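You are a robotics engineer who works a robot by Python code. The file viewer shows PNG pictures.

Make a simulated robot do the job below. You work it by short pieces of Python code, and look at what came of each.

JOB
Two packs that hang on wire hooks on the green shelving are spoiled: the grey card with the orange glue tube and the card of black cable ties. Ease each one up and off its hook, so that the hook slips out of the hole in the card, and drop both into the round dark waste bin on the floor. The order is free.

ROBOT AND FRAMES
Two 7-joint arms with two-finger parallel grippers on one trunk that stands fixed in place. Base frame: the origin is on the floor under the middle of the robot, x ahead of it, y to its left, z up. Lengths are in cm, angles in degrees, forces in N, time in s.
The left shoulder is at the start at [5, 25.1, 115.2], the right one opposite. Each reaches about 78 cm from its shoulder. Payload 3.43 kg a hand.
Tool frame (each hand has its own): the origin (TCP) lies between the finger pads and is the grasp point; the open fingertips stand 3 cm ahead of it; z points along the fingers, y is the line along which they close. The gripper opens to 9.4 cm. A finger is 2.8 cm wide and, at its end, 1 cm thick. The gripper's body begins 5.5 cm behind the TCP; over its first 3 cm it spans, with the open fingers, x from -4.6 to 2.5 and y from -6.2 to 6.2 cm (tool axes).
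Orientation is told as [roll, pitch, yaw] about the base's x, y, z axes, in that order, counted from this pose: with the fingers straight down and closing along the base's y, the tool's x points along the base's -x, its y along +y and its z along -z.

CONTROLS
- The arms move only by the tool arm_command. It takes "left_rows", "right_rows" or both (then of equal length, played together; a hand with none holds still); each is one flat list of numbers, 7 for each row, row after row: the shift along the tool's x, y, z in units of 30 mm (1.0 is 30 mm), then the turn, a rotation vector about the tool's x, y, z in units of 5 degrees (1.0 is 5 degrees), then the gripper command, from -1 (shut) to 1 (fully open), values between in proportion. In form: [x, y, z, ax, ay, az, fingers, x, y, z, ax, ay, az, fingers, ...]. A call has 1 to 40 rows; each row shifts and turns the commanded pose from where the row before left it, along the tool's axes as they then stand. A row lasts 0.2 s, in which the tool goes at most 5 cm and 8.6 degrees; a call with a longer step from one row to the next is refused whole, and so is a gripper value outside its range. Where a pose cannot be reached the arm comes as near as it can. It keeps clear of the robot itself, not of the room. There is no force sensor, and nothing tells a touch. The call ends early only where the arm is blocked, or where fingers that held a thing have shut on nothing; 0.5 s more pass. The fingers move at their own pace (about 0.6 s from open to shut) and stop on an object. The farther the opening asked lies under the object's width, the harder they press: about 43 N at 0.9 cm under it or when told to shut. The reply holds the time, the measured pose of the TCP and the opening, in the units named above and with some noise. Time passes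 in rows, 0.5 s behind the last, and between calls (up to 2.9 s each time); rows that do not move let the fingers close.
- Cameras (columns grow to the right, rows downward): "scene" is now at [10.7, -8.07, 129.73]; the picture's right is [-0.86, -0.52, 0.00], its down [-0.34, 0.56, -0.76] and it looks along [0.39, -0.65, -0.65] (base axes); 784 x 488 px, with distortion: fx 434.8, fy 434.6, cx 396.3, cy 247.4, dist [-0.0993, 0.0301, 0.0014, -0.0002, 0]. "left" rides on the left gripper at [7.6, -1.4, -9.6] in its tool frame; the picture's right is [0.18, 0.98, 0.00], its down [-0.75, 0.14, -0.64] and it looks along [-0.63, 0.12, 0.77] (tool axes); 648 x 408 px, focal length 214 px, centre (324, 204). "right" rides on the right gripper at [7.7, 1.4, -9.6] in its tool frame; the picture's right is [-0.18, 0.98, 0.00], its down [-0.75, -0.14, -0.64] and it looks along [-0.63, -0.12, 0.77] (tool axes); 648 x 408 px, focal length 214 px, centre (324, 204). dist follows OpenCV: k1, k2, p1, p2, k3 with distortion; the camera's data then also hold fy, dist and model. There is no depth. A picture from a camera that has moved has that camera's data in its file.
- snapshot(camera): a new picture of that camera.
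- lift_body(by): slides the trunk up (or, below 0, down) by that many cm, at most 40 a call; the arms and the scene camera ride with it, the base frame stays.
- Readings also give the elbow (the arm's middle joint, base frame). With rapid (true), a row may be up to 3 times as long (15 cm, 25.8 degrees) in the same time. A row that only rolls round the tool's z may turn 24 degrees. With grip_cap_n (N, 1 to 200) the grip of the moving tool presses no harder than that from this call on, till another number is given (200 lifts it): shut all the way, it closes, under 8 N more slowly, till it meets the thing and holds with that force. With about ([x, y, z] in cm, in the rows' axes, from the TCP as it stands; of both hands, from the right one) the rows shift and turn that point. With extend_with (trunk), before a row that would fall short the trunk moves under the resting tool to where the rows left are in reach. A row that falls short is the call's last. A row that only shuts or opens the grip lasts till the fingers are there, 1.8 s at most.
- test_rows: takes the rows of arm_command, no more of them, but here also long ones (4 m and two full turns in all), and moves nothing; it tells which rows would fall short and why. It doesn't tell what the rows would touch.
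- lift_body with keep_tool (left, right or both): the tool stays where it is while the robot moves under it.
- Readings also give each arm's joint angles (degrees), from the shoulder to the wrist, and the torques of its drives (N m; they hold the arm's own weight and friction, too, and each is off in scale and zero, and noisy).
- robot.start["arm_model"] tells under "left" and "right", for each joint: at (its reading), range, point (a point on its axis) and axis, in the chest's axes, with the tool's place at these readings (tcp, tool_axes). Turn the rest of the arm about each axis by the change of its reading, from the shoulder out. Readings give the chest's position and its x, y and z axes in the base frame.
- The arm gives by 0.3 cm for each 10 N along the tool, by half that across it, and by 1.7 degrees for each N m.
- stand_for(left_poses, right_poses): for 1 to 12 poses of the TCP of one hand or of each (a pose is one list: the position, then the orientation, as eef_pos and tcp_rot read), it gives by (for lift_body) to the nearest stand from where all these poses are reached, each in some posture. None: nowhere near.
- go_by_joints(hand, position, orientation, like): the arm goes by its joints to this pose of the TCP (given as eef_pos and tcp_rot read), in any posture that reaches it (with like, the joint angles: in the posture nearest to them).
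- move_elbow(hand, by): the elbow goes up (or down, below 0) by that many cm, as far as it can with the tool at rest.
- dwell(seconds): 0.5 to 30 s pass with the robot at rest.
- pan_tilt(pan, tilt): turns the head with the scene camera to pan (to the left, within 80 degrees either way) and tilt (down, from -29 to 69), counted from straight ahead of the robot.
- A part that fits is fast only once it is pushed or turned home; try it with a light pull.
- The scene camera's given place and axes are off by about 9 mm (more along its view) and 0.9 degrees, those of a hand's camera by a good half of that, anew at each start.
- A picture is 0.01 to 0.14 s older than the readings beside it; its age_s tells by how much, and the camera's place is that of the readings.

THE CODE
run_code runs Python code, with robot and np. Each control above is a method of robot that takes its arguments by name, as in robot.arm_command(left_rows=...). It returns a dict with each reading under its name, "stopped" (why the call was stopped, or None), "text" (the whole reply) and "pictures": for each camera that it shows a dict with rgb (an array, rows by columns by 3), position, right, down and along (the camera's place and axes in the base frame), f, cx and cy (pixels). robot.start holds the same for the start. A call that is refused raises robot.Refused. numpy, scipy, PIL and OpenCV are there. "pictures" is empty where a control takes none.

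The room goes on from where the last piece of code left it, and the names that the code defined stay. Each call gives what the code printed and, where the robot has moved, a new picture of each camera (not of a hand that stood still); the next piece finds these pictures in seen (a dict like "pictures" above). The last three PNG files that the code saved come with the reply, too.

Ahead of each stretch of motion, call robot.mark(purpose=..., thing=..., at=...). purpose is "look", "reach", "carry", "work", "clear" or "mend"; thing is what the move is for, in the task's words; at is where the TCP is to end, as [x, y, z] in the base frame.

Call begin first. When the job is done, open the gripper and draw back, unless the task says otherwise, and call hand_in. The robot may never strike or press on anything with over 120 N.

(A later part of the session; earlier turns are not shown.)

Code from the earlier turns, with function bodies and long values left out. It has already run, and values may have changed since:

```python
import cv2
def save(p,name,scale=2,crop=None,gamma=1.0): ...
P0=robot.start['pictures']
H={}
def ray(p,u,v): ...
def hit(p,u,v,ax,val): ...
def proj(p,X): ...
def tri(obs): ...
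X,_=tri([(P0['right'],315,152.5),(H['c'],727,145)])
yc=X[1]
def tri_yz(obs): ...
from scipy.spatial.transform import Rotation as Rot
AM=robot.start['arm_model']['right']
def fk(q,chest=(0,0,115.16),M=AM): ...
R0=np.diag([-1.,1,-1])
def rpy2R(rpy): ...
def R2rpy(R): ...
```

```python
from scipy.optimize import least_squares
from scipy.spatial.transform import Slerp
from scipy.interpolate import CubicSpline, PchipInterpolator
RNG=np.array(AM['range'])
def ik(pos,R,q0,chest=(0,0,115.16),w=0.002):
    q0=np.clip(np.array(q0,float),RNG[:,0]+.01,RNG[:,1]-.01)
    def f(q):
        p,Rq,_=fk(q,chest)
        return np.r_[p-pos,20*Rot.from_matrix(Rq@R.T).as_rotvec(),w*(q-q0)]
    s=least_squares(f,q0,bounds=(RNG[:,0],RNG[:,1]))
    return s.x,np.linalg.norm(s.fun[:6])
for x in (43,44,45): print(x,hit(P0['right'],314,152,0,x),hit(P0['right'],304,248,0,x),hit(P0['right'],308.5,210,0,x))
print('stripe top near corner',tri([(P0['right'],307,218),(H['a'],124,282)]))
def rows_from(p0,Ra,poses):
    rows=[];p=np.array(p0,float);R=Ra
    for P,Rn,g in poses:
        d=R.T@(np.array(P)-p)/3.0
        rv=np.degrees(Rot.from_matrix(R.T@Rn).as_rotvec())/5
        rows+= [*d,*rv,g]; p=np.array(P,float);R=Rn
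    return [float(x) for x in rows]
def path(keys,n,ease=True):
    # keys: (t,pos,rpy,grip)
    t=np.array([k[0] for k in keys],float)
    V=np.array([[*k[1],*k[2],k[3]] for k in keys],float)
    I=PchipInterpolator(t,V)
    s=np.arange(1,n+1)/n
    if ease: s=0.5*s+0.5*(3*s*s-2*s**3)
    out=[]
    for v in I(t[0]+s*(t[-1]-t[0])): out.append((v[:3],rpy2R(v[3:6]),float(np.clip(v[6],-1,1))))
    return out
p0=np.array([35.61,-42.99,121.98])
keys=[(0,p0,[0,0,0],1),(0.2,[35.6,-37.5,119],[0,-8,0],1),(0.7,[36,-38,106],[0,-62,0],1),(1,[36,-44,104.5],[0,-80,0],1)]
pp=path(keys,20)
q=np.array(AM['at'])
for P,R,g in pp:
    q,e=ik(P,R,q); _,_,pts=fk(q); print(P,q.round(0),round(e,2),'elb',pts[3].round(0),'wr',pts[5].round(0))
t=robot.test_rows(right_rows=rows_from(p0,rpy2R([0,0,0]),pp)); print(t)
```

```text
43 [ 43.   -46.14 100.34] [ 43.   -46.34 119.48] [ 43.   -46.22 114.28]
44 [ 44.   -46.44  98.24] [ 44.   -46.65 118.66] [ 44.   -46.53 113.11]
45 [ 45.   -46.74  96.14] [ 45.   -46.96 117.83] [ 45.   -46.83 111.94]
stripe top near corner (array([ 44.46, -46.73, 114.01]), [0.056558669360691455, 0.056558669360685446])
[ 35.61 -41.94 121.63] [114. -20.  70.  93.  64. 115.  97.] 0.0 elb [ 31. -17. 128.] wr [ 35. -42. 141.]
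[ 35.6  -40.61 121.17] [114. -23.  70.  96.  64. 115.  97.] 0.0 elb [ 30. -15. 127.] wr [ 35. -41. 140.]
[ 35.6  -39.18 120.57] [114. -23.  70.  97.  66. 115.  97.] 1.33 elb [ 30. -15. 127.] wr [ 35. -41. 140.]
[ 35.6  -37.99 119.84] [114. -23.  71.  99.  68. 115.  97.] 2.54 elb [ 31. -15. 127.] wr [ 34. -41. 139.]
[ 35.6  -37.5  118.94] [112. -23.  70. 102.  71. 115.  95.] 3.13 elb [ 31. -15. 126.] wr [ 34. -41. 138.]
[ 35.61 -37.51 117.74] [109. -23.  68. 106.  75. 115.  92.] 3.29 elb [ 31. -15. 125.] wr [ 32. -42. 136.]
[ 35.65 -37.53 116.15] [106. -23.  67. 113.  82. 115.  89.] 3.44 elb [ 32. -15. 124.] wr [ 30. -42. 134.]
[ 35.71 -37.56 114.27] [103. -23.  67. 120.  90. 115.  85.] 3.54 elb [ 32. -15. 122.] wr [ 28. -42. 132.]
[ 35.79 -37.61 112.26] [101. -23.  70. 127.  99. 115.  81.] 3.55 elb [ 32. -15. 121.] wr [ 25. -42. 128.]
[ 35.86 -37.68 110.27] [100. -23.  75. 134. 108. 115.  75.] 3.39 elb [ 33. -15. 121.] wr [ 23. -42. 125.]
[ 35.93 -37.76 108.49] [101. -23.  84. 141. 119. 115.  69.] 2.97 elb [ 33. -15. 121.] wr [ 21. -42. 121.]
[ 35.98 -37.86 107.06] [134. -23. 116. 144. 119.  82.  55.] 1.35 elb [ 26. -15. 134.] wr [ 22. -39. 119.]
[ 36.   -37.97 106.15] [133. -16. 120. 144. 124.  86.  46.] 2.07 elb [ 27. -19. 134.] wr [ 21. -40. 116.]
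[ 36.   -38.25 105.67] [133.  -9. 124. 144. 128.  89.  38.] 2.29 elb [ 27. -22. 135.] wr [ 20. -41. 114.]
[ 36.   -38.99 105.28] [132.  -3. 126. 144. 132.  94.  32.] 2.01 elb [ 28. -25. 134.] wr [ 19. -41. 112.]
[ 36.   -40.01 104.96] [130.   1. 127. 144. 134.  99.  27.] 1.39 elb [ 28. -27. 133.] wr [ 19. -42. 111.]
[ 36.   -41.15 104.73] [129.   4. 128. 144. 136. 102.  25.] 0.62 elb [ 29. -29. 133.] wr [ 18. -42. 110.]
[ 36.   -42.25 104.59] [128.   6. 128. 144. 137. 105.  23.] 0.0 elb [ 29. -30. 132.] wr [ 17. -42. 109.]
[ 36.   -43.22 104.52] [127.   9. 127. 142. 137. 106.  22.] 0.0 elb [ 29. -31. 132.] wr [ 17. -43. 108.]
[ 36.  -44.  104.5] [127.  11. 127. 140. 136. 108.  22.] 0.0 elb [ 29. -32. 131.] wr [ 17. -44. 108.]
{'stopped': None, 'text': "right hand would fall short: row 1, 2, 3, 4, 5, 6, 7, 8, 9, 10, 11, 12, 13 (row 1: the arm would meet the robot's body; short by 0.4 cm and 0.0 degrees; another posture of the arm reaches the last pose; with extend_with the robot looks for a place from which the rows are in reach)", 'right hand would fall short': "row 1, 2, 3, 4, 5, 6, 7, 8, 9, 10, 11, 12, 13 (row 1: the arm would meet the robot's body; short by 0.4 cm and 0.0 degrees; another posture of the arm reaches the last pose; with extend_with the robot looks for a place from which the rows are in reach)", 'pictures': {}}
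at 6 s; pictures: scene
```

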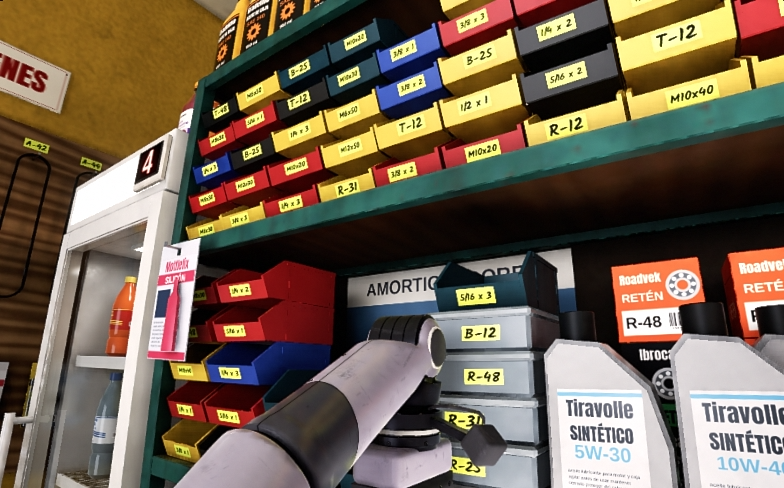

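```python
rs=np.random.RandomState(0)
def sols(P,R,n=60,chest=(0,0,115.16)):
    out=[]
    for i in range(n):
        q,e=ik(np.array(P,float),R,rs.uniform(RNG[:,0],RNG[:,1]),chest,w=0.0005)
        if e<0.05: out.append(q)
    out.sort(key=lambda q:fk(q,chest)[2][3][2])
    return out
Rdn=rpy2R([0,-80,0]); Rup=Rdn@Rot.from_euler('z',180,degrees=True).as_matrix()
for name,R in (('cam down',Rdn),('cam up',Rup)):
    print(name)
    for q in sols([39,-45,105],R,50):
        print(q.round(0),'elb',fk(q)[2][3].round(0))
```

```text
cam down
[  1.  10.  50. 135.  54. -74. -25.] elb [  7. -32.  86.]
[ 12.   2.  55. 135.  51. -85. -34.] elb [ 13. -28.  86.]
[ -8.  19.  47. 135.  56. -63. -17.] elb [  2. -36.  88.]
[-11.  21.  47. 135.  56. -61. -15.] elb [  1. -37.  88.]
[ 26.  -6.  63. 135.  44. -97. -44.] elb [ 19. -24.  89.]
[-13.  23.  46. 135.  56. -57. -13.] elb [  0. -38.  89.]
[ 28.  -7.  64. 135.  43. -98. -46.] elb [ 20. -23.  89.]
[-23.  32.  45. 135.  56. -47.  -4.] elb [ -3. -42.  92.]
[ -35.   41.   46.  135. -128.   36. -172.] elb [ -6. -46.  97.]
[ -35.   41.   46.  135. -128.   36. -172.] elb [ -6. -46.  97.]
[ -35.   41.   46.  135. -128.   36. -172.] elb [ -6. -46.  97.]
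[ -35.   41.   46.  135. -128.   36. -172.] elb [ -6. -46.  97.]
[ 145.  139. -134.  135. -129.   36. -171.] elb [ -6. -46.  97.]
[-36.  42.  46. 135.  51. -35.   9.] elb [ -6. -46.  97.]
[-36.  42.  46. 135.  51. -35.  10.] elb [ -6. -46.  97.]
[  56.  -15.   83.  135.   25. -115.  -72.] elb [ 29. -19.  99.]
[  56.  -15.   83.  135.   25. -115.  -72.] elb [ 29. -19.  99.]
[-44.  47.  48. 135.  46. -29.  19.] elb [ -7. -48. 100.]
[ 131.  130. -130.  135. -139.   26. -153.] elb [ -8. -49. 103.]
[ 124.  126. -127.  135. -147.   23. -142.] elb [ -8. -50. 105.]
[-66.  57.  58. 135.  19. -19.  56.] elb [ -8. -51. 108.]
[-66.  57.  58. 135.  19. -19.  56.] elb [ -8. -51. 108.]
[ -66.   57.   58.  135. -161.   19. -124.] elb [ -8. -51. 108.]
[ 112.  122. -121.  135. -164.   19. -121.] elb [ -8. -51. 109.]
[ 112.  122. -121.  135. -164.   19. -121.] elb [ -8. -51. 109.]
[ 112.  122. -121.  135.   16.  -19.   59.] elb [ -8. -51. 109.]
[  84.  116. -103.  135.  -22.  -20.  105.] elb [ -7. -53. 116.]
[ 49. 116. -78. 135. -46. -29. 137.] elb [ -3. -53. 123.]
[108.  -5. 118. 135. 155. 115.  48.] elb [ 34. -24. 123.]
[108.  -5. 118. 135. 155. 115.  48.] elb [ 34. -24. 123.]
[108.  -5. 118. 135. 155. 115.  48.] elb [ 34. -24. 123.]
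[ 42. 117. -74. 135. 132.  31. -38.] elb [ -3. -52. 124.]
[ 35. 118. -69. 135. -50. -34. 146.] elb [ -1. -52. 126.]
[ 24. 121. -62. 135. 127.  39. -28.] elb [  0. -52. 128.]
[ 23. 121. -61. 135. 127.  40. -27.] elb [  1. -52. 128.]
[ 13. 124. -56. 135. 125.  45. -21.] elb [  3. -51. 130.]
[138.  17. 132. 135. 133.  92.  17.] elb [ 25. -35. 135.]
[-10. 136. -47. 135. -56. -61. 172.] elb [ 10. -47. 135.]
[170.  44. 133. 135. 124.  61.  -8.] elb [ 10. -47. 135.]
[170.  44. 133. 135. 124.  61.  -8.] elb [ 10. -47. 135.]
[140.  19. 133. 135. 132.  90.  15.] elb [ 24. -36. 135.]
[152.  29. 135. 135. 127.  78.   5.] elb [ 18. -41. 137.]
cam up
[   5.    8.   52.  135. -127.   77.  -28.] elb [  9. -31.  86.]
[  10.    4.   54.  135. -128.   82.  -32.] elb [ 11. -29.  86.]
[  0.  11.  50. 135.  54. -72. 156.] elb [  6. -33.  86.]
[  0.  12.  50. 135.  55. -72. 156.] elb [  6. -33.  86.]
[  21.   -3.   60.  135. -133.   93.  -41.] elb [ 17. -25.  88.]
[-16.  26.  46. 135.  56. -54. 170.] elb [ -1. -39.  90.]
[ -19.   29.   45.  135. -124.   51.   -7.] elb [ -2. -41.  91.]
[  46.  -13.   76.  135.   32. -110.  118.] elb [ 26. -20.  95.]
[  56.  -15.   83.  135.   25. -115.  108.] elb [ 29. -19.  99.]
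[  56.  -15.   83.  135.   25. -115.  108.] elb [ 29. -19.  99.]
[  56.  -15.   83.  135.   25. -115.  108.] elb [ 29. -19.  99.]
[ -51.   51.   51.  135.   39.  -25. -151.] elb [ -8. -49. 103.]
[ 125.  127. -127.  135. -146.   23.   36.] elb [ -8. -50. 105.]
[ 123.  126. -126.  135.   31.  -22. -140.] elb [ -8. -50. 105.]
[ -62.   56.   56.  135.   25.  -20. -132.] elb [ -8. -51. 107.]
[ -66.   57.   58.  135.   19.  -19. -124.] elb [ -8. -51. 108.]
[  92.  117. -108.  135.  -13.  -19.  -86.] elb [ -7. -52. 114.]
[  92.  117. -108.  135.  -13.  -19.  -86.] elb [ -7. -52. 114.]
[  90.  117. -107.  135.  164.   19.   98.] elb [ -7. -52. 115.]
[  90.  117. -107.  135.  164.   19.   98.] elb [ -7. -52. 115.]
[ 79. 116. -99. 135. -27. -21. -69.] elb [ -6. -53. 117.]
[ 69. 116. -92. 135. -35. -23. -59.] elb [ -5. -53. 119.]
[ 66. 116. -90. 135. -37. -24. -55.] elb [ -5. -53. 120.]
[ 58. 116. -85. 135. -41. -26. -49.] elb [ -4. -53. 121.]
[ 108.   -5.  118.  135.  155.  115. -132.] elb [ 34. -24. 123.]
[ 108.   -5.  118.  135.  155.  115. -132.] elb [ 34. -24. 123.]
[ 108.   -5.  118.  135.  155.  115. -132.] elb [ 34. -24. 123.]
[ 42. 117. -73. 135. 132.  32. 142.] elb [ -2. -52. 124.]
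[ 41. 117. -73. 135. -49. -32. -38.] elb [ -2. -52. 125.]
[ 24. 121. -62. 135. -53. -39. -28.] elb [  0. -52. 128.]
[ 17. 123. -58. 135. -55. -43. -24.] elb [  2. -51. 130.]
[ 12. 125. -55. 135. -55. -46. -21.] elb [  3. -50. 131.]
[  4. 128. -52. 135. -56. -50. -17.] elb [  5. -50. 132.]
[ 129.   10.  129.  135.  -42. -100.   25.] elb [ 28. -32. 133.]
[  1. 130. -50. 135. -56. -53. -14.] elb [  6. -49. 133.]
[ -4. 133. -48. 135. 124.  56. 168.] elb [  8. -48. 134.]
[ 136.   15.  132.  135.  134.   95. -161.] elb [ 26. -34. 135.]
[170.  43. 133. 135. -56. -61.  -8.] elb [ 10. -47. 135.]
[170.  43. 133. 135. -56. -61.  -8.] elb [ 10. -47. 135.]
[ 139.   18.  133.  135.  133.   91. -164.] elb [ 24. -36. 135.]
[-15. 140. -46. 135. -56. -65.  -4.] elb [ 12. -45. 136.]
[ 148.   26.  135.  135.  128.   82. -172.] elb [ 20. -40. 137.]
[-24. 147. -45. 135. -54. -74.   2.] elb [ 16. -43. 137.]
at 6 s; pictures: none, as the robot has not moved
```

```python
import itertools
def boxpts(xs,ys,zs): return [list(p) for p in itertools.product(xs,ys,zs)]
GP=np.array(boxpts((-1.4,1.4),(-5.8,5.8),(3,0))+boxpts((-1.4,1.4),(-6.2,6.2),(-1,-5.5))+boxpts((-4.6,2.5),(-6.2,6.2),(-5.5,-8.5,-12))+boxpts((5.5,10.5),(-1,4),(-8,-13)))
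def sd_box(P,lo,hi):
    lo=np.array(lo);hi=np.array(hi);d=np.maximum(lo-P,P-hi)
    return np.linalg.norm(np.maximum(d,0),axis=-1)+np.minimum(d.max(-1),0)
OBS={'upper':((-100,-100,119.5),(100,-49.7,200)),'lower':((-100,-100,0),(100,-49.7,83.5)),
     'cards':((44.3,-47.5,95),(72,-44.5,120.5)),'hook1':((49,-50,118.5),(50.5,-40,122)),'hook2':((62,-50,118.5),(67,-40,122)),
     'sil':((-7.5,-47.5,95),(3.5,-44.5,120.5)),'silhook':((-3,-50,118.5),(-1,-40,122)),'sil2':((68,-47.5,132),(90,-40,160))}
def clear(q,chest=(0,0,115.16),obs=OBS):
    p,R,pts=fk(q,chest)
    G=p+GP@R.T
    A=np.vstack([np.linspace(pts[1],pts[3],6),np.linspace(pts[3],pts[5],6),np.linspace(pts[5],p-R[:,2]*12,3)])
    rad=np.r_[[5.5]*6,np.linspace(5.5,4,6),[4]*3]
    return {k:min(sd_box(G,*b).min(),(sd_box(A,*b)-rad).min()) for k,b in obs.items()}
q0=np.array(AM['at'])
def evalpath(qa,qb,n=30,show=False):
    m={};L=0;pp=fk(qa)[0]
    for s in np.linspace(0,1,n+1):
        q=qa+(qb-qa)*s;c=clear(q);p,R,pts=fk(q);L+=np.linalg.norm(p-pp);pp=p
        for k in c: m[k]=min(m.get(k,99),c[k])
        if show: print(round(s,2),p.round(1),R[:,2].round(2),'elb',pts[3].round(0),round(min(c.values()),1),min(c,key=c.get))
    return {k:round(float(v),1) for k,v in m.items()},round(L)
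print(clear(q0))
for P in ([39,-45,105],[39,-36,105],[42,-30,105],[45,-25,105],[45,-20,105],[48,-15,105]):
  for j2 in (5,20):
    q,e=ik(np.array(P,float),Rdn,[0,j2,20,130,54,-60,-25])
    print(P,q.round(0),round(e,2),evalpath(q0,q))
```

```text
{'upper': np.float64(0.4682499999999976), 'lower': np.float64(34.58770010863681), 'cards': np.float64(7.384147563530943), 'hook1': np.float64(10.335106972262057), 'hook2': np.float64(22.441941451846354), 'sil': np.float64(13.947933052126647), 'silhook': np.float64(10.89718573414353), 'sil2': np.float64(27.81581921892648)}
[39, -45, 105] [ -4.  15.  48. 135.  55. -67. -20.] 0.0 ({'upper': -11.8, 'lower': 10.0, 'cards': 0.7, 'hook1': 6.0, 'hook2': 18.6, 'sil': 4.3, 'silhook': 10.9, 'sil2': 27.2}, 74)
[39, -45, 105] [ -7.  18.  47. 135.  56. -64. -18.] 0.0 ({'upper': -11.8, 'lower': 9.0, 'cards': 0.9, 'hook1': 6.1, 'hook2': 18.7, 'sil': 3.0, 'silhook': 10.9, 'sil2': 27.2}, 76)
[39, -36, 105] [ -6.   9.  34. 144.  41. -64. -14.] 1.67 ({'upper': -10.2, 'lower': 13.7, 'cards': -0.4, 'hook1': 4.9, 'hook2': 17.6, 'sil': 8.2, 'silhook': 10.9, 'sil2': 26.1}, 78)
[39, -36, 105] [ -9.  12.  33. 144.  41. -61. -10.] 1.67 ({'upper': -10.8, 'lower': 11.9, 'cards': -0.5, 'hook1': 4.9, 'hook2': 17.5, 'sil': 6.9, 'silhook': 10.9, 'sil2': 26.2}, 80)
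[42, -30, 105] [ -0.  -0.  16. 144.  19. -65. -11.] 1.7 ({'upper': -12.8, 'lower': 18.6, 'cards': 0.4, 'hook1': 0.3, 'hook2': 13.3, 'sil': 13.7, 'silhook': 10.9, 'sil2': 22.2}, 81)
[42, -30, 105] [ -2.   5.  14. 144.  18. -63.  -5.] 1.7 ({'upper': -12.8, 'lower': 16.1, 'cards': 0.6, 'hook1': 0.3, 'hook2': 13.1, 'sil': 12.0, 'silhook': 10.9, 'sil2': 22.0}, 84)
[45, -25, 105] [  4. -16.   6. 143.   2. -66. -18.] 0.0 ({'upper': -11.2, 'lower': 26.6, 'cards': 4.1, 'hook1': 0.9, 'hook2': 11.3, 'sil': 13.9, 'silhook': 10.9, 'sil2': 19.6}, 79)
[45, -25, 105] [  3. -10.   4. 143.   1. -66. -11.] 0.0 ({'upper': -11.5, 'lower': 24.3, 'cards': 4.7, 'hook1': 1.6, 'hook2': 11.3, 'sil': 13.9, 'silhook': 10.9, 'sil2': 19.2}, 83)
[45, -20, 105] [  0. -23.  -5. 142. -11. -62. -17.] 0.0 ({'upper': -9.4, 'lower': 29.6, 'cards': 5.9, 'hook1': 4.5, 'hook2': 12.0, 'sil': 13.9, 'silhook': 10.9, 'sil2': 18.6}, 80)
[45, -20, 105] [  1. -19.  -7. 142. -11. -62. -12.] 0.0 ({'upper': -9.9, 'lower': 28.2, 'cards': 6.5, 'hook1': 5.1, 'hook2': 12.2, 'sil': 13.9, 'silhook': 10.9, 'sil2': 18.4}, 83)
[48, -15, 105] [  4. -23. -14. 133. -23. -58.  -7.] 0.0 ({'upper': -9.1, 'lower': 29.9, 'cards': 7.1, 'hook1': 7.6, 'hook2': 12.9, 'sil': 13.9, 'silhook': 10.9, 'sil2': 16.5}, 87)
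[48, -15, 105] [  4. -23. -14. 133. -23. -58.  -7.] 0.0 ({'upper': -9.1, 'lower': 29.9, 'cards': 7.1, 'hook1': 7.6, 'hook2': 12.9, 'sil': 13.9, 'silhook': 10.9, 'sil2': 16.5}, 87)
at 6 s; pictures: none, as the robot has not moved
```

```python
RG=rpy2R([0,-90,0])
qg,e=ik(np.array([37.5,-44,106.]),RG,[0,8,50,135,54,-70,-25]); print(qg.round(0),e,fk(qg)[2][3],clear(qg))
from scipy.optimize import minimize
def cost(qv,show=False):
    c=0
    for a,b,first in ((q0,qv,1),(qv,qg,0)):
        pp,Rp,_=fk(a)
        for s in np.linspace(0,1,9)[1:]:
            q=a+(b-a)*s;p,R,_=fk(q)
            c+=np.linalg.norm(p-pp)+8*Rot.from_matrix(R@Rp.T).magnitude();pp,Rp=p,R
            need=min(6,0.5+10*s) if first else (6 if s<0.8 else 3.5)
            c+=3*max(0,need-min(clear(q).values()))**2
        c+=0.05*np.linalg.norm(b-a)
    c+=2*max(0,-15-qv[1])**2
    return c
res=minimize(cost,[90,-10,30,70,60,50,60],method='Powell',bounds=RNG,options={'maxfev':1500})
qv=res.x;print(qv.round(0),res.fun,fk(qv)[0],R2rpy(fk(qv)[1]))
print(evalpath(q0,qv,8,True));print(evalpath(qv,qg,12,True))
```

```text
[ -2.   4.  53. 138.  62. -64. -33.] 0.00038151312074341336 [  5.13 -28.64  85.54] {'upper': np.float64(8.899691322339535), 'lower': np.float64(12.887890987916313), 'cards': np.float64(4.441761648540852), 'hook1': np.float64(13.980569585607505), 'hook2': np.float64(24.196153834927888), 'sil': np.float64(7.1179920556316105), 'silhook': np.float64(10.89718573414353), 'sil2': np.float64(36.940951565521694)}
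[  47.   -2.  -86.   56.  -56.  106. -111.] 416.20467169382175 [21.16  3.24 81.47] [ -7.96  80.33 -12.91]
0.0 [ 35.6 -43.  122. ] [-0. -0. -1.] elb [ 31. -18. 128.] 0.5 upper
0.12 [ 30.4 -44.6 127.8] [-0.33 -0.32 -0.89] elb [ 33. -18. 125.] -1.5 upper
0.25 [ 27.1 -40.6 134.8] [-0.64 -0.48 -0.6 ] elb [ 34. -19. 121.] 2.4 upper
0.38 [ 26.9 -31.3 139.6] [-0.87 -0.44 -0.23] elb [ 34. -19. 117.] 10.9 silhook
0.5 [ 29.1 -18.6 139.1] [-0.97 -0.24  0.08] elb [ 34. -20. 112.] 10.9 silhook
0.62 [ 31.7  -5.6 131.3] [-0.97  0.03  0.23] elb [ 33. -20. 108.] 10.9 silhook
0.75 [ 32.    4.1 116.9] [-0.96  0.24  0.18] elb [ 32. -20. 103.] 10.9 silhook
0.88 [28.4  7.4 98.8] [-0.96  0.27  0.  ] elb [ 30. -21.  99.] 10.9 silhook
1.0 [21.2  3.2 81.5] [-0.98  0.08 -0.17] elb [ 27. -22.  95.] 10.9 silhook
({'upper': -1.5, 'lower': 24.6, 'cards': 7.4, 'hook1': 10.3, 'hook2': 22.4, 'sil': 13.9, 'silhook': 10.9, 'sil2': 25.9}, 111)
0.0 [21.2  3.2 81.5] [-0.98  0.08 -0.17] elb [ 27. -22.  95.] 10.9 silhook
0.08 [22.7 10.5 88.8] [-0.9   0.44  0.05] elb [ 26. -22.  94.] 10.9 silhook
0.17 [27.8 13.8 97.6] [-0.67  0.66  0.34] elb [ 24. -23.  93.] 10.9 silhook
0.25 [ 35.3  12.3 105.8] [-0.34  0.72  0.6 ] elb [ 23. -23.  91.] 10.9 silhook
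0.33 [ 43.3   6.6 111.6] [0.03 0.63 0.77] elb [ 21. -24.  90.] 10.9 silhook
0.42 [ 50.1  -2.  114.4] [0.35 0.45 0.82] elb [ 20. -24.  89.] 10.9 silhook
0.5 [ 54.6 -11.9 114.5] [0.61 0.24 0.76] elb [ 18. -25.  88.] 10.9 silhook
0.58 [ 56.4 -21.7 112.9] [0.78 0.06 0.62] elb [ 16. -26.  88.] 10.9 silhook
0.67 [ 55.6 -30.1 110.5] [ 0.88 -0.05  0.47] elb [ 14. -26.  87.] 7.3 cards
0.75 [ 52.7 -36.7 108.4] [ 0.94 -0.11  0.32] elb [ 12. -27.  86.] 1.7 cards
0.83 [ 48.4 -41.2 106.9] [ 0.97 -0.11  0.2 ] elb [ 10. -28.  86.] -1.1 cards
0.92 [ 43.1 -43.6 106.3] [ 0.99 -0.07  0.1 ] elb [  8. -28.  86.] 1.9 cards
1.0 [ 37.5 -44.  106. ] [ 1. -0. -0.] elb [  5. -29.  86.] 4.4 cards
({'upper': 8.7, 'lower': 12.1, 'cards': -1.1, 'hook1': 6.5, 'hook2': 8.1, 'sil': 7.1, 'silhook': 10.9, 'sil2': 21.0}, 110)
at 6 s; pictures: none, as the robot has not moved
```

```python
import time
t0=time.time()
qe,e=ik(np.array([41,-34,102.]),RG,[0,5,30,135,40,-60,-15]); print(qe.round(0),e,fk(qe)[2][3],min(clear(qe).values()))
out=[]
for P in ([46,-30,112],[52,-28,112],[46,-22,108],[52,-20,112],[58,-26,114],[44,-28,100],[50,-24,100]):
  for pitch in (-25,-50,-75):
    for yaw in (0,25,50):
        R=rpy2R([0,pitch,yaw]);q=q0.copy()
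        for s in (0.33,0.66,1):
            q,e=ik(p0+(np.array(P)-p0)*s,rpy2R([0,pitch*s,yaw*s]),q)
        if e>0.1: continue
        m,L=evalpath(q,qe,12)
        out.append((L+np.linalg.norm(P-p0),P,pitch,yaw,q.round(0),min(m.values()),min(m,key=m.get),L))
out.sort(key=lambda o:o[0])
for o in out: print(round(o[0]),*o[1:])
print(time.time()-t0)
```

```text
[-13.  -2.  25. 141.  38. -43. -26.] 0.0006402393851826963 [ -0.02 -24.81  85.76] 4.709427434560599
78 [52, -20, 112] -75 0 [ 29. -23.   0. 128. 164.  81. 166.] 0.7 cards 48
84 [52, -28, 112] -50 0 [ 54. -23.  22. 117. 155. 111. 148.] -1.4 cards 60
86 [52, -20, 112] -50 0 [ 48. -23.   5. 117. 156. 111. 165.] -1.0 cards 56
86 [50, -24, 100] -50 0 [ 25. -23.  11. 125. 164.  95. 158.] -1.1 cards 54
88 [58, -26, 114] -50 0 [ 61. -23.  23. 102. 154. 102. 154.] -1.5 cards 59
92 [58, -26, 114] -25 0 [ 78. -23.  34.  79. 135. 115. 152.] -1.5 cards 63
100 [58, -26, 114] -50 25 [ 70. -23.  40.  97. 163. 112. 128.] -1.5 cards 71
111 [58, -26, 114] -25 50 [ 97. -23.  68.  67. 122. 115.  97.] -5.0 cards 82
128 [46, -30, 112] -25 50 [143. -23. 131. 102.  69.  79.  71.] -8.7 upper 109
132 [46, -30, 112] -50 50 [130. -23. 116. 111.  98. 101.  54.] -6.7 upper 113
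138 [52, -28, 112] -50 50 [126. -23. 119.  99. 103.  96.  63.] -7.7 upper 114
139 [46, -30, 112] -50 25 [151. -23. 137. 123. 100.  68.  65.] -7.2 upper 120
140 [58, -26, 114] -50 50 [119. -23. 112.  83. 111.  96.  77.] -4.9 upper 111
144 [44, -28, 100] -25 50 [135. -23. 141. 114.  82.  64.  56.] -8.4 upper 116
144 [58, -26, 114] -75 50 [107. -23. 106.  91. 144. 110.  74.] -4.4 upper 115
145 [46, -30, 112] -75 25 [135. -23. 130. 132. 131.  96.  48.] -5.3 upper 126
150 [46, -30, 112] -75 50 [132. -10. 129. 115. 109. 108.  40.] -7.3 upper 131
153 [44, -28, 100] -50 25 [133. -23. 143. 132. 124.  72.  43.] -5.7 upper 125
154 [52, -28, 112] -75 25 [136. -23. 138. 121. 136.  84.  52.] -7.6 upper 130
157 [46, -22, 108] -50 50 [146. -21. 147. 119.  97.  74.  51.] -8.3 upper 130
158 [44, -28, 100] -50 50 [131. -12. 140. 120. 101.  80.  33.] -7.3 upper 130
159 [52, -28, 112] -75 50 [130. -10. 134. 104. 115. 100.  48.] -8.9 upper 135
160 [52, -20, 112] -50 50 [145. -22. 147. 104.  94.  73.  66.] -7.6 upper 130
163 [44, -28, 100] -75 50 [114.  -8. 136. 118. 118. 111.  23.] -7.6 upper 135
165 [50, -24, 100] -50 50 [130. -15. 147. 109. 104.  72.  43.] -8.1 upper 133
166 [44, -28, 100] -75 25 [121. -12. 147. 133. 143. 100.  24.] -5.9 upper 138
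168 [46, -22, 108] -75 50 [137. -13. 147. 123. 115.  95.  32.] -7.5 upper 141
171 [52, -20, 112] -75 50 [138. -18. 147. 111. 119.  89.  46.] -8.2 upper 141
174 [50, -24, 100] -75 50 [118.  -9. 146. 109. 122.  97.  30.] -7.6 upper 142
4.080857753753662
at 6 s; pictures: none, as the robot has not moved
```

```python
t0=time.time()
RNG_save=RNG.copy(); RNG[1,0]=-18
def mk(P,pitch,yaw,n=14):
    P=np.array(P,float)
    keys=[(0,p0,[0,0,0],1),(0.35,[42,-34.5,121],[0,pitch*0.25,yaw*0.3],1),(1,P,[0,pitch,yaw],1)]
    return path(keys,n)
for P,pitch,yaw in [([60,-26,118],-90,0),([66,-26,116],-90,0),([60,-26,122],-110,0),([62,-28,114],-90,-15),([66,-26,110],-70,0),([62,-20,110],-80,0)]:
    pp=mk(P,pitch,yaw);q=q0.copy();emax=0;cm=[]
    for X,R,g in pp:
        q,e=ik(X,R,q);emax=max(e,emax);cm.append(min(clear(q).values()))
    m,L=evalpath(q,qe,12)
    print(P,pitch,yaw,q.round(0),round(emax,1),np.round(cm,1),'| stage2',min(m.values()),L)
    print('   ',robot.test_rows(right_rows=rows_from(p0,rpy2R([0,0,0]),pp))['text'][:260])
```

```text
[60, -26, 118] -90 0 [ 42. -18.   8. 111. 164.  61. 169.] 8.1 [ 0.5  0.5  0.7  1.  -0.9 -0.3 -0.3  2.6  4.4  5.6  6.8  8.1  8.4  8.8] | stage2 -1.2 44
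    right hand would fall short: row 1, 2, 3, 4, 5, 6, 7, 8, 9, 10, 11, 12, 13, 14 (row 1: the arm would meet the robot's body; short by 0.4 cm and 1.0 degrees; another posture of the arm reaches the last pose; with extend_with the robot looks for a place from whi
[66, -26, 116] -90 0 [ 47. -18.  13.  95. 164.  49. 169.] 7.9 [ 0.4  0.5  0.7  1.  -1.  -0.3 -0.3  2.6  4.5  5.6  6.9  7.7  8.4  8.9] | stage2 -1.4 43
    right hand would fall short: row 1, 2, 3, 4, 5, 6, 7, 8, 9, 10, 11, 12, 13, 14 (row 1: the arm would meet the robot's body; short by 0.5 cm and 1.0 degrees; another posture of the arm reaches the last pose; with extend_with the robot looks for a place from whi
[60, -26, 122] -110 0 [ 39. -18.   6. 108. 164.  35. 172.] 8.3 [ 0.4  0.4  0.5  0.7 -1.5 -1.   1.   3.1  4.5  5.9  7.7  8.8  8.8  9. ] | stage2 -0.1 38
    right hand would fall short: row 1, 2, 3, 4, 5, 6, 7, 8, 9, 10, 11, 12, 13, 14 (row 1: the arm would meet the robot's body; short by 0.5 cm and 1.0 degrees; another posture of the arm reaches the last pose; with extend_with the robot looks for a place from whi
[62, -28, 114] -90 -15 [ 38. -18.  11. 105. 159.  48. 172.] 8.1 [ 0.4  0.5  0.6  0.9 -1.3 -1.3 -0.5  2.   3.7  4.9  6.1  6.1  6.2  6.3] | stage2 -1.3 39
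    right hand would fall short: row 1, 2, 3, 4, 5, 6, 7, 8, 9, 10, 11, 12, 13, 14 (row 1: the arm would meet the robot's body; short by 0.5 cm and 1.0 degrees; another posture of the arm reaches the last pose; with extend_with the robot looks for a place from whi
[66, -26, 110] -70 0 [ 50. -18.  17.  92. 164.  68. 163.] 8.1 [ 0.5  0.6  0.9  1.3 -0.4  0.3  0.1  1.9  4.4  5.6  6.6  7.6  8.1  8.7] | stage2 -1.4 49
    right hand would fall short: row 1, 2, 3, 4, 5, 6, 7, 8, 9, 10, 11, 12, 13, 14 (row 1: the arm would meet the robot's body; short by 0.4 cm and 1.0 degrees; another posture of the arm reaches the last pose; with extend_with the robot looks for a place from whi
[62, -20, 110] -80 0 [ 35. -18.   3. 105. 164.  59. 172.] 9.4 [ 0.5  0.6  0.8  1.1 -0.8  0.1 -0.2  4.2  6.8  8.6 10.4 10.9 10.9 10.9] | stage2 0.9 43
    right hand would fall short: row 1, 2, 3, 4, 5, 6, 7, 8, 9, 10, 11, 12, 13, 14 (row 1: the arm would meet the robot's body; short by 0.3 cm and 1.0 degrees; another posture of the arm reaches the last pose; with extend_with the robot looks for a place from whi
at 6 s; pictures: scene
```

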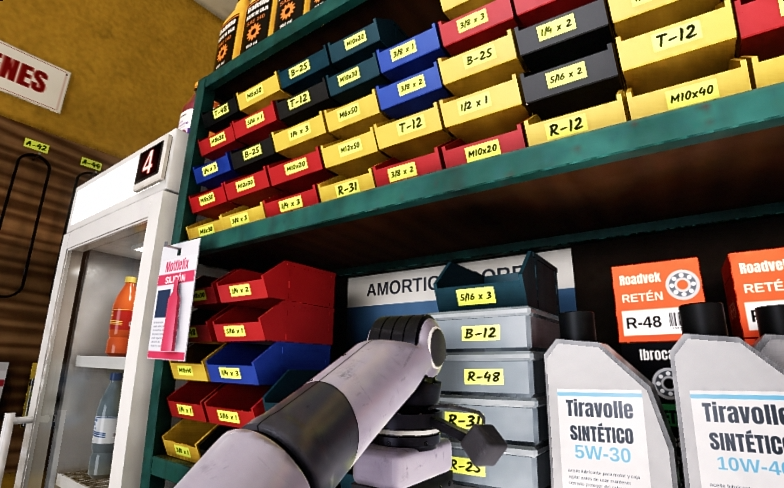

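```python
RNG=RNG_save.copy()
PT=np.array(AM['point']);AX=np.array(AM['axis']);AX/=np.linalg.norm(AX,axis=1)[:,None];AT=np.array(AM['at'])
def fkN(Q,chest=(0,0,115.16)):
    n=len(Q);R=np.tile(np.eye(3),(n,1,1));t=np.zeros((n,3));pts=[]
    for i in range(7):
        pts.append(R@PT[i]+t+chest)
        Ri=Rot.from_rotvec(np.outer(np.radians(Q[:,i]-AT[i]),AX[i])).as_matrix()
        t=t+np.einsum('nij,nj->ni',R,PT[i]-Ri@PT[i]);R=R@Ri
    return R@np.array(AM['tcp'])+t+chest,R@np.array(AM['tool_axes']).T,np.stack(pts,1)
rad=np.r_[[5.5]*6,np.linspace(5.5,4,6),[4]*3]
def clearN(p,R,pts,obs=None):
    obs=obs or OBS
    G=p[:,None]+np.einsum('nij,kj->nki',R,GP)
    A=np.concatenate([np.linspace(pts[:,1],pts[:,3],6,axis=1),np.linspace(pts[:,3],pts[:,5],6,axis=1),np.linspace(pts[:,5],p-R[:,:,2]*12,3,axis=1)],1)
    return np.stack([np.minimum(sd_box(G,*b).min(1),(sd_box(A,*b)-rad).min(1)) for b in obs.values()],1)
def optpath(qa,qb,vias,N=24,lo=None,hi=None):
    s=np.linspace(0,1,N+1)
    K=np.array([qa,*vias,qb],float)
    Q=PchipInterpolator(np.linspace(0,1,len(K)),K)(s)
    need=np.minimum(np.minimum(0.5+25*s,6),4+10*(1-s))
    lo=np.tile(RNG[:,0]+3,(N-1,1));hi=np.tile(RNG[:,1]-2,(N-1,1));lo[:,1]=np.minimum(-17.8+25*s[1:-1],-6)
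    def f(x):
        Q=np.vstack([qa,x.reshape(-1,7),qb]);p,R,pts=fkN(Q)
        c=clearN(p,R,pts)
        dr=Rot.from_matrix(np.einsum('nij,nkj->nik',R[1:],R[:-1])).as_rotvec()
        return np.r_[np.diff(p,axis=0).ravel(),14*dr.ravel(),0.12*np.diff(Q,axis=0).ravel(),0.3*np.diff(Q,2,axis=0).ravel(),1.0*np.diff(p,2,axis=0).ravel(),5*np.maximum(0,need[:,None]-c).ravel()]
    r=least_squares(f,np.clip(Q[1:-1],lo+.01,hi-.01).ravel(),bounds=(lo.ravel(),hi.ravel()),max_nfev=40)
    return np.vstack([qa,r.x.reshape(-1,7),qb]),r.cost
def showQ(Q):
    p,R,pts=fkN(Q);c=clearN(p,R,pts)
    for i in range(len(Q)): print(i,Q[i].round(0),p[i].round(1),R[i][:,2].round(2),'cam',R[i][:,0].round(1),'elb',pts[i,3].round(0),c[i].min().round(1))
    print('len',np.linalg.norm(np.diff(p,axis=0),axis=1).sum())
t0=time.time()
QA,c=optpath(q0,qg,[[85,-12,35,70,110,90,120],[40,-5,5,100,90,10,60]]);print(c,time.time()-t0);showQ(QA)
```

```text
371.4124877652944 7.473893165588379
0 [115. -18.  70.  91.  63. 115.  97.] [ 35.6 -43.  122. ] [-0. -0. -1.] cam [-1.  0.  0.] elb [ 31. -18. 128.] 0.5
1 [116. -17.  72.  75.  70. 113. 103.] [ 42.9 -42.5 124.2] [ 0.05 -0.1  -0.99] cam [-1.  -0.2 -0. ] elb [ 31. -18. 128.] 1.0
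2 [113. -16.  66.  63.  78. 113. 108.] [ 47.9 -40.8 126. ] [ 0.08 -0.22 -0.97] cam [-1.  -0.3 -0. ] elb [ 32. -19. 127.] 2.5
3 [108. -15.  55.  55.  86. 113. 110.] [ 51.5 -39.1 126.6] [ 0.09 -0.37 -0.93] cam [-0.9 -0.3  0. ] elb [ 32. -19. 125.] 4.0
4 [102. -14.  41.  49.  94. 112. 111.] [ 54.2 -37.4 126.7] [ 0.1  -0.52 -0.85] cam [-0.9 -0.4  0.1] elb [ 33. -19. 123.] 4.9
5 [ 97. -13.  26.  46. 101. 111. 110.] [ 56.4 -35.7 126.5] [ 0.11 -0.67 -0.74] cam [-0.9 -0.4  0.3] elb [ 34. -19. 120.] 5.6
6 [ 91. -12.  12.  47. 105. 109. 106.] [ 57.9 -34.5 126.1] [ 0.13 -0.8  -0.58] cam [-0.8 -0.4  0.4] elb [ 34. -20. 118.] 5.9
7 [ 84. -11.   1.  50. 105. 106. 100.] [ 58.8 -33.5 125.3] [ 0.14 -0.9  -0.4 ] cam [-0.7 -0.4  0.6] elb [ 34. -20. 114.] 6.0
8 [ 77.  -9.  -7.  55. 102. 102.  93.] [ 59.4 -32.5 124.4] [ 0.17 -0.96 -0.21] cam [-0.6 -0.3  0.7] elb [ 34. -20. 111.] 6.0
9 [ 70.  -8. -12.  61.  98.  96.  84.] [ 59.5 -31.6 123.4] [ 0.22 -0.98 -0.02] cam [-0.5 -0.1  0.8] elb [ 33. -20. 107.] 6.0
10 [ 62.  -7. -15.  68.  92.  89.  75.] [ 59.2 -30.9 122.4] [ 0.27 -0.95  0.16] cam [-0.4  0.   0.9] elb [ 32. -21. 103.] 6.0
11 [ 54.  -5. -17.  75.  87.  80.  66.] [ 58.6 -30.2 121.5] [ 0.32 -0.89  0.32] cam [-0.3  0.2  0.9] elb [ 30. -22.  99.] 6.2
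12 [ 46.  -4. -16.  82.  82.  70.  57.] [ 57.8 -29.7 120.5] [ 0.39 -0.8   0.45] cam [-0.2  0.4  0.9] elb [ 28. -23.  96.] 6.0
13 [ 39.  -2. -15.  89.  78.  60.  49.] [ 56.8 -29.3 119.5] [ 0.46 -0.7   0.55] cam [-0.1  0.6  0.8] elb [ 25. -23.  93.] 6.0
14 [ 31.  -1. -12.  97.  75.  48.  40.] [ 55.5 -29.3 118.5] [ 0.52 -0.58  0.63] cam [0.  0.7 0.7] elb [ 22. -24.  91.] 6.1
15 [ 24.   0.  -8. 103.  73.  37.  32.] [ 54.1 -29.4 117.4] [ 0.59 -0.45  0.67] cam [0.1 0.9 0.5] elb [ 19. -25.  89.] 6.7
16 [ 18.   1.  -4. 110.  71.  24.  24.] [ 52.5 -29.5 116.4] [ 0.66 -0.32  0.68] cam [0.2 0.9 0.3] elb [ 16. -26.  87.] 7.7
17 [ 12.   2.   1. 116.  70.  12.  17.] [ 50.9 -29.6 115.2] [ 0.72 -0.19  0.66] cam [0.2 1.  0.1] elb [ 13. -26.  86.] 9.0
18 [  7.   2.   6. 121.  70.  -0.   9.] [ 49.2 -29.7 114. ] [ 0.78 -0.07  0.62] cam [ 0.2  1.  -0.2] elb [ 11. -26.  86.] 9.0
19 [  3.   2.  12. 126.  70. -13.   1.] [ 47.5 -29.9 112.8] [0.83 0.05 0.55] cam [ 0.2  0.9 -0.4] elb [  9. -27.  86.] 7.4
20 [ -0.   2.  17. 130.  70. -25.  -6.] [ 45.7 -30.2 111.5] [0.87 0.15 0.47] cam [ 0.2  0.8 -0.6] elb [  7. -27.  85.] 6.2
21 [ -2.   2.  24. 134.  70. -36. -13.] [ 43.8 -30.8 110.1] [0.9  0.23 0.36] cam [ 0.2  0.6 -0.8] elb [  6. -27.  85.] 6.1
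22 [ -4.   2.  31. 137.  69. -48. -20.] [ 41.9 -32.2 108.7] [0.93 0.27 0.24] cam [ 0.1  0.4 -0.9] elb [  5. -27.  85.] 6.2
23 [ -4.   3.  40. 139.  67. -58. -26.] [ 39.9 -35.5 107.4] [0.97 0.23 0.11] cam [ 0.1  0.2 -1. ] elb [  4. -28.  85.] 3.8
24 [ -2.   4.  53. 138.  62. -64. -33.] [ 37.5 -44.  106. ] [ 1. -0. -0.] cam [-0.  0. -1.] elb [  5. -29.  86.] 4.4
len 66.77067531704448
at 6 s; pictures: none, as the robot has not moved
```

```python
def Q2poses(Q,idx,g=1):
    I=CubicSpline(np.arange(len(Q)),Q);Qs=I(idx);p,R,pts=fkN(Qs)
    return [(p[i],R[i],g) for i in range(len(idx))],Qs
def report(pp,pa,Ra):
    for P,R,g in pp:
        G=P+GP@R.T
        c={k:sd_box(G,*b).min() for k,b in OBS.items()}
        print(np.round(P,1),R2rpy(R).round(0),'step',np.linalg.norm(P-pa).round(1),np.degrees(Rot.from_matrix(R@Ra.T).magnitude()).round(1),'miny',G[:,1].min().round(1),'minz',G[:,2].min().round(1),'hook',min(c['hook1'],c['hook2'],c['cards']).round(1))
        pa,Ra=P,R
QB=QA.copy()
QB[1]=[116.5,-17.8,73,76,69,114.3,101]
QB[2]=[115,-17.3,69,63,77,114.3,106]
QB[3]=[111,-16.3,59,54,85,114,109]
QB[4]=[105,-15,44,48.5,93,113,110]
QB[5]=[98.5,-13.5,28,46,100.5,111,109.5]
idx=np.array([0.3,0.8,1.35,2,2.6,3.2,3.8,4.4,5,5.6,6.2,6.8,7.4,8,8.5,8.8])
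pp,Qs=Q2poses(QB,idx)
report(pp,p0,rpy2R([0,0,0]))
print(robot.test_rows(right_rows=rows_from(p0,rpy2R([0,0,0]),pp))['text'])
idx2=np.r_[idx,np.arange(9.5,24.01,0.63)]
pp2,_=Q2poses(QB,idx2);print(len(pp2))
print(robot.test_rows(right_rows=rows_from(p0,rpy2R([0,0,0]),pp2))['text'])
```

```text
[ 37.7 -42.8 122.6] [-1. -0.  4.] step 2.2 4.0 miny -49.0 minz 119.5 hook 4.9
[ 41.1 -41.9 123.7] [-3. -1. 10.] step 3.7 6.2 miny -48.2 minz 120.4 hook 0.9
[ 44.6 -40.6 125. ] [-7. -2. 15.] step 4.0 6.1 miny -46.9 minz 121.4 hook 1.6
[ 48.  -38.9 126.3] [-11.  -2.  19.] step 4.0 6.3 miny -45.3 minz 122.3 hook 2.5
[ 50.3 -37.7 127.1] [-16.  -1.  23.] step 2.7 5.6 miny -44.2 minz 122.7 hook 3.9
[ 52.1 -36.9 127.6] [-21.   2.  25.] step 2.0 6.2 miny -43.4 minz 122.7 hook 5.7
[ 53.6 -36.3 127.7] [-27.   5.  26.] step 1.7 7.2 miny -42.8 minz 122.3 hook 6.3
[ 55.1 -35.7 127.6] [-33.   9.  27.] step 1.6 7.5 miny -42.0 minz 121.8 hook 6.2
[ 56.4 -35.2 127.2] [-39.  14.  28.] step 1.5 7.9 miny -41.3 minz 121.1 hook 6.2
[ 57.4 -34.8 126.5] [-46.  20.  28.] step 1.2 8.8 miny -40.6 minz 120.2 hook 6.0
[ 58.1 -34.3 125.9] [-53.  26.  27.] step 1.1 9.1 miny -39.6 minz 119.5 hook 5.9
[ 58.7 -33.7 125.4] [-59.  32.  27.] step 1.0 8.7 miny -38.4 minz 119.2 hook 6.0
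[ 59.1 -33.1 124.9] [-65.  39.  25.] step 0.9 8.7 miny -37.2 minz 119.0 hook 6.0
[ 59.4 -32.5 124.4] [-73.  45.  23.] step 0.9 8.9 miny -35.9 minz 118.1 hook 6.0
[ 59.5 -32.1 123.9] [-80.  51.  19.] step 0.7 7.3 miny -35.8 minz 117.1 hook 6.0
[ 59.5 -31.8 123.6] [-84.  54.  16.] step 0.4 4.4 miny -35.7 minz 116.5 hook 6.0
right hand would fall short: row 8 (row 8: the arm would meet the robot's body; short by 1.4 cm and 7.0 degrees; another posture of the arm reaches the last pose; with extend_with the robot looks for a place from which the rows are in reach)
40
right hand would fall short: row 8 (row 8: the arm would meet the robot's body; short by 1.4 cm and 7.0 degrees; another posture of the arm reaches the last pose; with extend_with the robot looks for a place from which the rows are in reach)
at 6 s; pictures: scene
```

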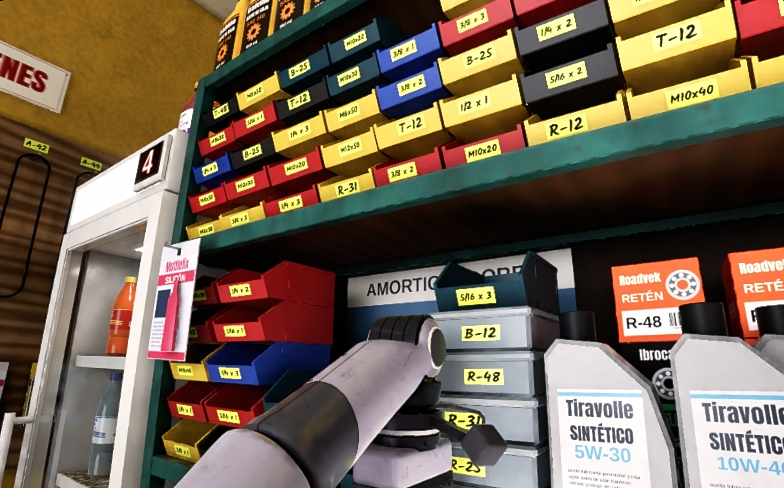

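```python
QB[1]=[120,-17.6,74,76,69,114.3,101]
QB[2]=[119,-17.0,71,63,76,114.3,106]
QB[3]=[113.5,-16,61,54,84,114,109]
QB[4]=[106,-14,45,48.5,93,112,110]
QB[5]=[98.5,-12,28,46,100.5,109,109.5]
def resample(Q,a,b,dmax=3.5,rmax=7.0,ramp=True):
    s=np.linspace(a,b,400);p,R,_=fkN(CubicSpline(np.arange(len(Q)),Q)(s))
    dp=np.linalg.norm(np.diff(p,axis=0),axis=1)/dmax
    dr=np.degrees(Rot.from_matrix(np.einsum('nij,nkj->nik',R[1:],R[:-1])).magnitude())/rmax
    c=np.r_[0,np.cumsum(np.maximum(dp,dr))]
    n=int(np.ceil(c[-1]))+2
    w=np.ones(n);w[0]=w[-1]=0.33;w[1]=w[-2]=0.67
    return np.interp(np.cumsum(w)/w.sum()*c[-1],c,s)
for rmax in (8,7,6,5):
    idx=resample(QB,0,9,3.2,rmax);pp,Qs=Q2poses(QB,idx)
    print(rmax,len(pp),robot.test_rows(right_rows=rows_from(p0,rpy2R([0,0,0]),pp))['text'])
report(pp,p0,rpy2R([0,0,0]))
for k in (4,5,6,7,8,9):
    print(k,evalpath(QB[k],QB[22]))
```

```text
8 19 right hand would fall short: row 11 (row 11: the arm would meet the robot's body; short by 1.5 cm and 8.0 degrees; another posture of the arm reaches the last pose; with extend_with the robot looks for a place from which the rows are in reach)
7 20 right hand would fall short: row 11 (row 11: the arm would meet the robot's body; short by 1.1 cm and 6.0 degrees; another posture of the arm reaches the last pose; with extend_with the robot looks for a place from which the rows are in reach)
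6 23 right hand would fall short: row 12 (row 12: the arm would meet the robot's body; short by 1.0 cm and 6.0 degrees; another posture of the arm reaches the last pose; with extend_with the robot looks for a place from which the rows are in reach)
5 26 right hand would fall short: row 14 (row 14: the arm would meet the robot's body; short by 0.9 cm and 5.0 degrees; another posture of the arm reaches the last pose; with extend_with the robot looks for a place from which the rows are in reach)
[ 36.3 -43.  122.4] [-0. -1.  1.] step 0.9 1.6 miny -49.2 minz 119.4 hook 6.5
[ 37.8 -42.7 123.4] [-1. -2.  4.] step 1.8 3.3 miny -49.0 minz 120.2 hook 4.6
[ 40.2 -42.1 124.9] [-3. -4.  9.] step 2.9 4.9 miny -48.4 minz 121.6 hook 2.4
[ 42.8 -41.2 126.5] [-5. -5. 13.] step 3.1 4.9 miny -47.4 minz 122.9 hook 3.6
[ 45.4 -40.  127.8] [-8. -5. 17.] step 3.1 4.8 miny -46.2 minz 123.9 hook 3.8
[ 47.9 -38.7 128.6] [-12.  -4.  20.] step 2.9 4.9 miny -45.0 minz 124.4 hook 4.7
[ 49.9 -37.7 128.7] [-16.  -2.  23.] step 2.2 4.9 miny -44.2 minz 124.2 hook 5.4
[ 51.5 -37.3 128.6] [-20.  -0.  24.] step 1.6 4.9 miny -43.8 minz 123.8 hook 6.3
[ 52.7 -37.2 128.5] [-24.   2.  25.] step 1.3 4.9 miny -43.7 minz 123.3 hook 6.0
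[ 53.8 -37.2 128.3] [-28.   5.  26.] step 1.1 4.9 miny -43.6 minz 122.8 hook 5.5
[ 54.8 -37.2 128.1] [-33.   7.  26.] step 1.0 4.9 miny -43.6 minz 122.3 hook 5.0
[ 55.7 -37.2 127.9] [-37.  10.  27.] step 0.9 4.9 miny -43.5 minz 121.9 hook 4.7
[ 56.5 -36.9 127.6] [-41.  12.  27.] step 0.9 4.9 miny -43.0 minz 121.4 hook 4.8
[ 57.1 -36.2 127.1] [-44.  16.  27.] step 1.0 4.9 miny -42.2 minz 120.8 hook 5.1
[ 57.5 -35.4 126.6] [-47.  20.  27.] step 1.1 4.9 miny -41.1 minz 120.2 hook 5.6
[ 57.8 -34.6 126.1] [-50.  24.  27.] step 1.0 4.9 miny -40.0 minz 119.7 hook 5.9
[ 58.2 -34.  125.7] [-53.  27.  27.] step 0.7 4.9 miny -39.2 minz 119.4 hook 6.0
[ 58.5 -33.7 125.5] [-57.  31.  27.] step 0.5 4.9 miny -38.6 minz 119.2 hook 6.0
[ 58.8 -33.5 125.3] [-61.  34.  27.] step 0.4 4.9 miny -38.0 minz 119.1 hook 6.0
[ 59.1 -33.2 125. ] [-64.  38.  26.] step 0.5 4.9 miny -37.4 minz 119.0 hook 6.0
[ 59.2 -32.9 124.7] [-68.  42.  24.] step 0.5 4.9 miny -36.6 minz 118.9 hook 6.0
[ 59.4 -32.5 124.4] [-73.  45.  23.] step 0.5 4.9 miny -35.9 minz 118.1 hook 6.0
[ 59.4 -32.2 124. ] [-77.  49.  21.] step 0.5 4.9 miny -35.7 minz 117.4 hook 6.0
[ 59.5 -31.9 123.7] [-82.  52.  18.] step 0.4 4.9 miny -35.7 minz 116.8 hook 6.0
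[ 59.5 -31.7 123.5] [-86.  55.  16.] step 0.3 3.3 miny -35.7 minz 116.4 hook 6.0
[ 59.5 -31.6 123.4] [-88.  56.  14.] step 0.1 1.6 miny -35.7 minz 116.2 hook 6.0
4 ({'upper': -6.1, 'lower': 15.7, 'cards': -4.9, 'hook1': -4.3, 'hook2': 0.7, 'sil': 11.2, 'silhook': 10.9, 'sil2': 6.2}, 59)
5 ({'upper': -4.9, 'lower': 15.7, 'cards': -3.2, 'hook1': -2.7, 'hook2': -1.1, 'sil': 11.2, 'silhook': 10.9, 'sil2': 4.0}, 51)
6 ({'upper': -3.4, 'lower': 15.8, 'cards': -1.5, 'hook1': -0.7, 'hook2': -1.5, 'sil': 11.2, 'silhook': 10.9, 'sil2': 5.3}, 44)
7 ({'upper': -0.8, 'lower': 15.8, 'cards': -1.4, 'hook1': -0.7, 'hook2': -1.3, 'sil': 11.2, 'silhook': 10.9, 'sil2': 5.2}, 39)
8 ({'upper': 2.5, 'lower': 15.8, 'cards': -0.9, 'hook1': -0.5, 'hook2': -0.8, 'sil': 11.2, 'silhook': 10.9, 'sil2': 5.9}, 35)
9 ({'upper': 5.3, 'lower': 15.8, 'cards': 0.9, 'hook1': -0.6, 'hook2': 0.8, 'sil': 11.2, 'silhook': 10.9, 'sil2': 8.0}, 31)
at 6 s; pictures: scene
```

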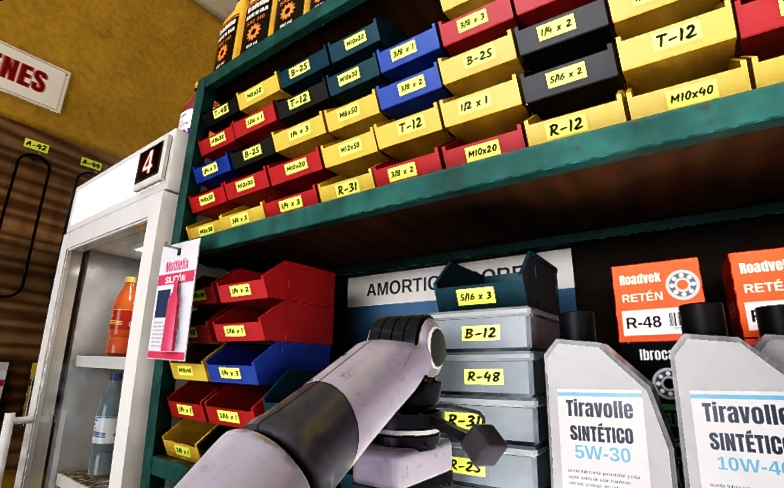

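```python
def jac(q,chest=(0,0,115.16)):
    R=np.eye(3);t=np.zeros(3);P=[];A=[]
    for i in range(7):
        P.append(R@PT[i]+t);A.append(R@AX[i])
        Ri=Rot.from_rotvec(AX[i]*np.radians(q[i]-AT[i])).as_matrix()
        t=t+R@(PT[i]-Ri@PT[i]);R=R@Ri
    p=R@np.array(AM['tcp'])+t
    P=np.array(P);A=np.array(A)
    return p+chest,R@np.array(AM['tool_axes']).T,np.vstack([np.cross(A,(p-P)/100).T,A.T])
def follow(q,pp,chest=(0,0,115.16),lam=1e-4):
    out=[];q=np.array(q,float)
    for P,R,g in pp:
        for it in range(25):
            p,Rq,J=jac(q,chest)
            e=np.r_[(P-p)/100,Rot.from_matrix(R@Rq.T).as_rotvec()]
            if np.linalg.norm(e)<1e-4: break
            dq=np.degrees(J.T@np.linalg.solve(J@J.T+lam*np.eye(6),e))
            dq*=min(1,5/np.abs(dq).max())
            q=np.clip(q+dq,RNG[:,0],RNG[:,1])
        out.append(np.r_[q,np.linalg.norm(e)*100])
    return np.array(out)
print(np.c_[np.arange(1,len(pp)+1),follow(q0,pp).round(1)])
```

```text
[[  1.  115.7 -17.9  70.7  89.4  63.8 115.   96.9   0. ]
 [  2.  117.  -17.8  71.7  86.   65.3 115.   97.7   0. ]
 [  3.  118.6 -17.6  72.6  80.3  67.8 115.   99.2   0. ]
 [  4.  119.6 -17.4  73.1  74.1  70.5 114.8 101.5   0. ]
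 [  5.  120.2 -17.3  73.4  67.5  72.9 114.1 104.3   0. ]
 [  6.  120.  -17.4  73.3  61.2  74.5 112.6 107.1   0. ]
 [  7.  119.  -17.7  72.8  56.3  74.9 110.5 109.2   0. ]
 [  8.  117.7 -18.1  71.7  52.9  74.4 108.1 110.4   0. ]
 [  9.  116.1 -18.5  70.4  50.5  73.5 105.6 111.    0. ]
 [ 10.  114.5 -19.   69.   48.8  72.4 102.9 111.3   0. ]
 [ 11.  112.8 -19.6  67.5  47.5  71.1 100.2 111.4   0. ]
 [ 12.  110.9 -20.3  65.9  46.6  69.7  97.6 111.3   0. ]
 [ 13.  109.  -21.3  64.3  46.1  68.1  95.3 111.    0. ]
 [ 14.  106.8 -22.7  62.7  45.9  66.2  93.7 110.4   0. ]
 [ 15.  103.7 -23.   58.5  46.1  66.2  93.2 109.2   1.9]
 [ 16.   99.5 -23.   51.5  46.7  68.7  93.5 107.2   3. ]
 [ 17.   95.4 -23.   43.7  47.4  72.   93.8 104.9   2.4]
 [ 18.   91.7 -23.   37.1  48.4  74.3  93.3 102.5   1.4]
 [ 19.   88.4 -23.   32.   49.7  75.5  92.2 100.2   0.8]
 [ 20.   85.2 -23.   27.8  51.2  75.8  90.8  97.8   0.4]
 [ 21.   82.1 -23.   24.1  52.9  75.8  89.3  95.4   0.3]
 [ 22.   78.9 -23.   20.8  54.8  75.3  87.5  92.9   0.2]
 [ 23.   75.8 -23.   18.   56.8  74.5  85.5  90.4   0.1]
 [ 24.   72.8 -23.   15.7  58.9  73.4  83.3  87.9   0. ]
 [ 25.   70.8 -23.   14.3  60.3  72.6  81.6  86.2   0. ]
 [ 26.   69.8 -23.   13.7  61.   72.1  80.8  85.4   0. ]]
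at 6 s; pictures: none, as the robot has not moved
```

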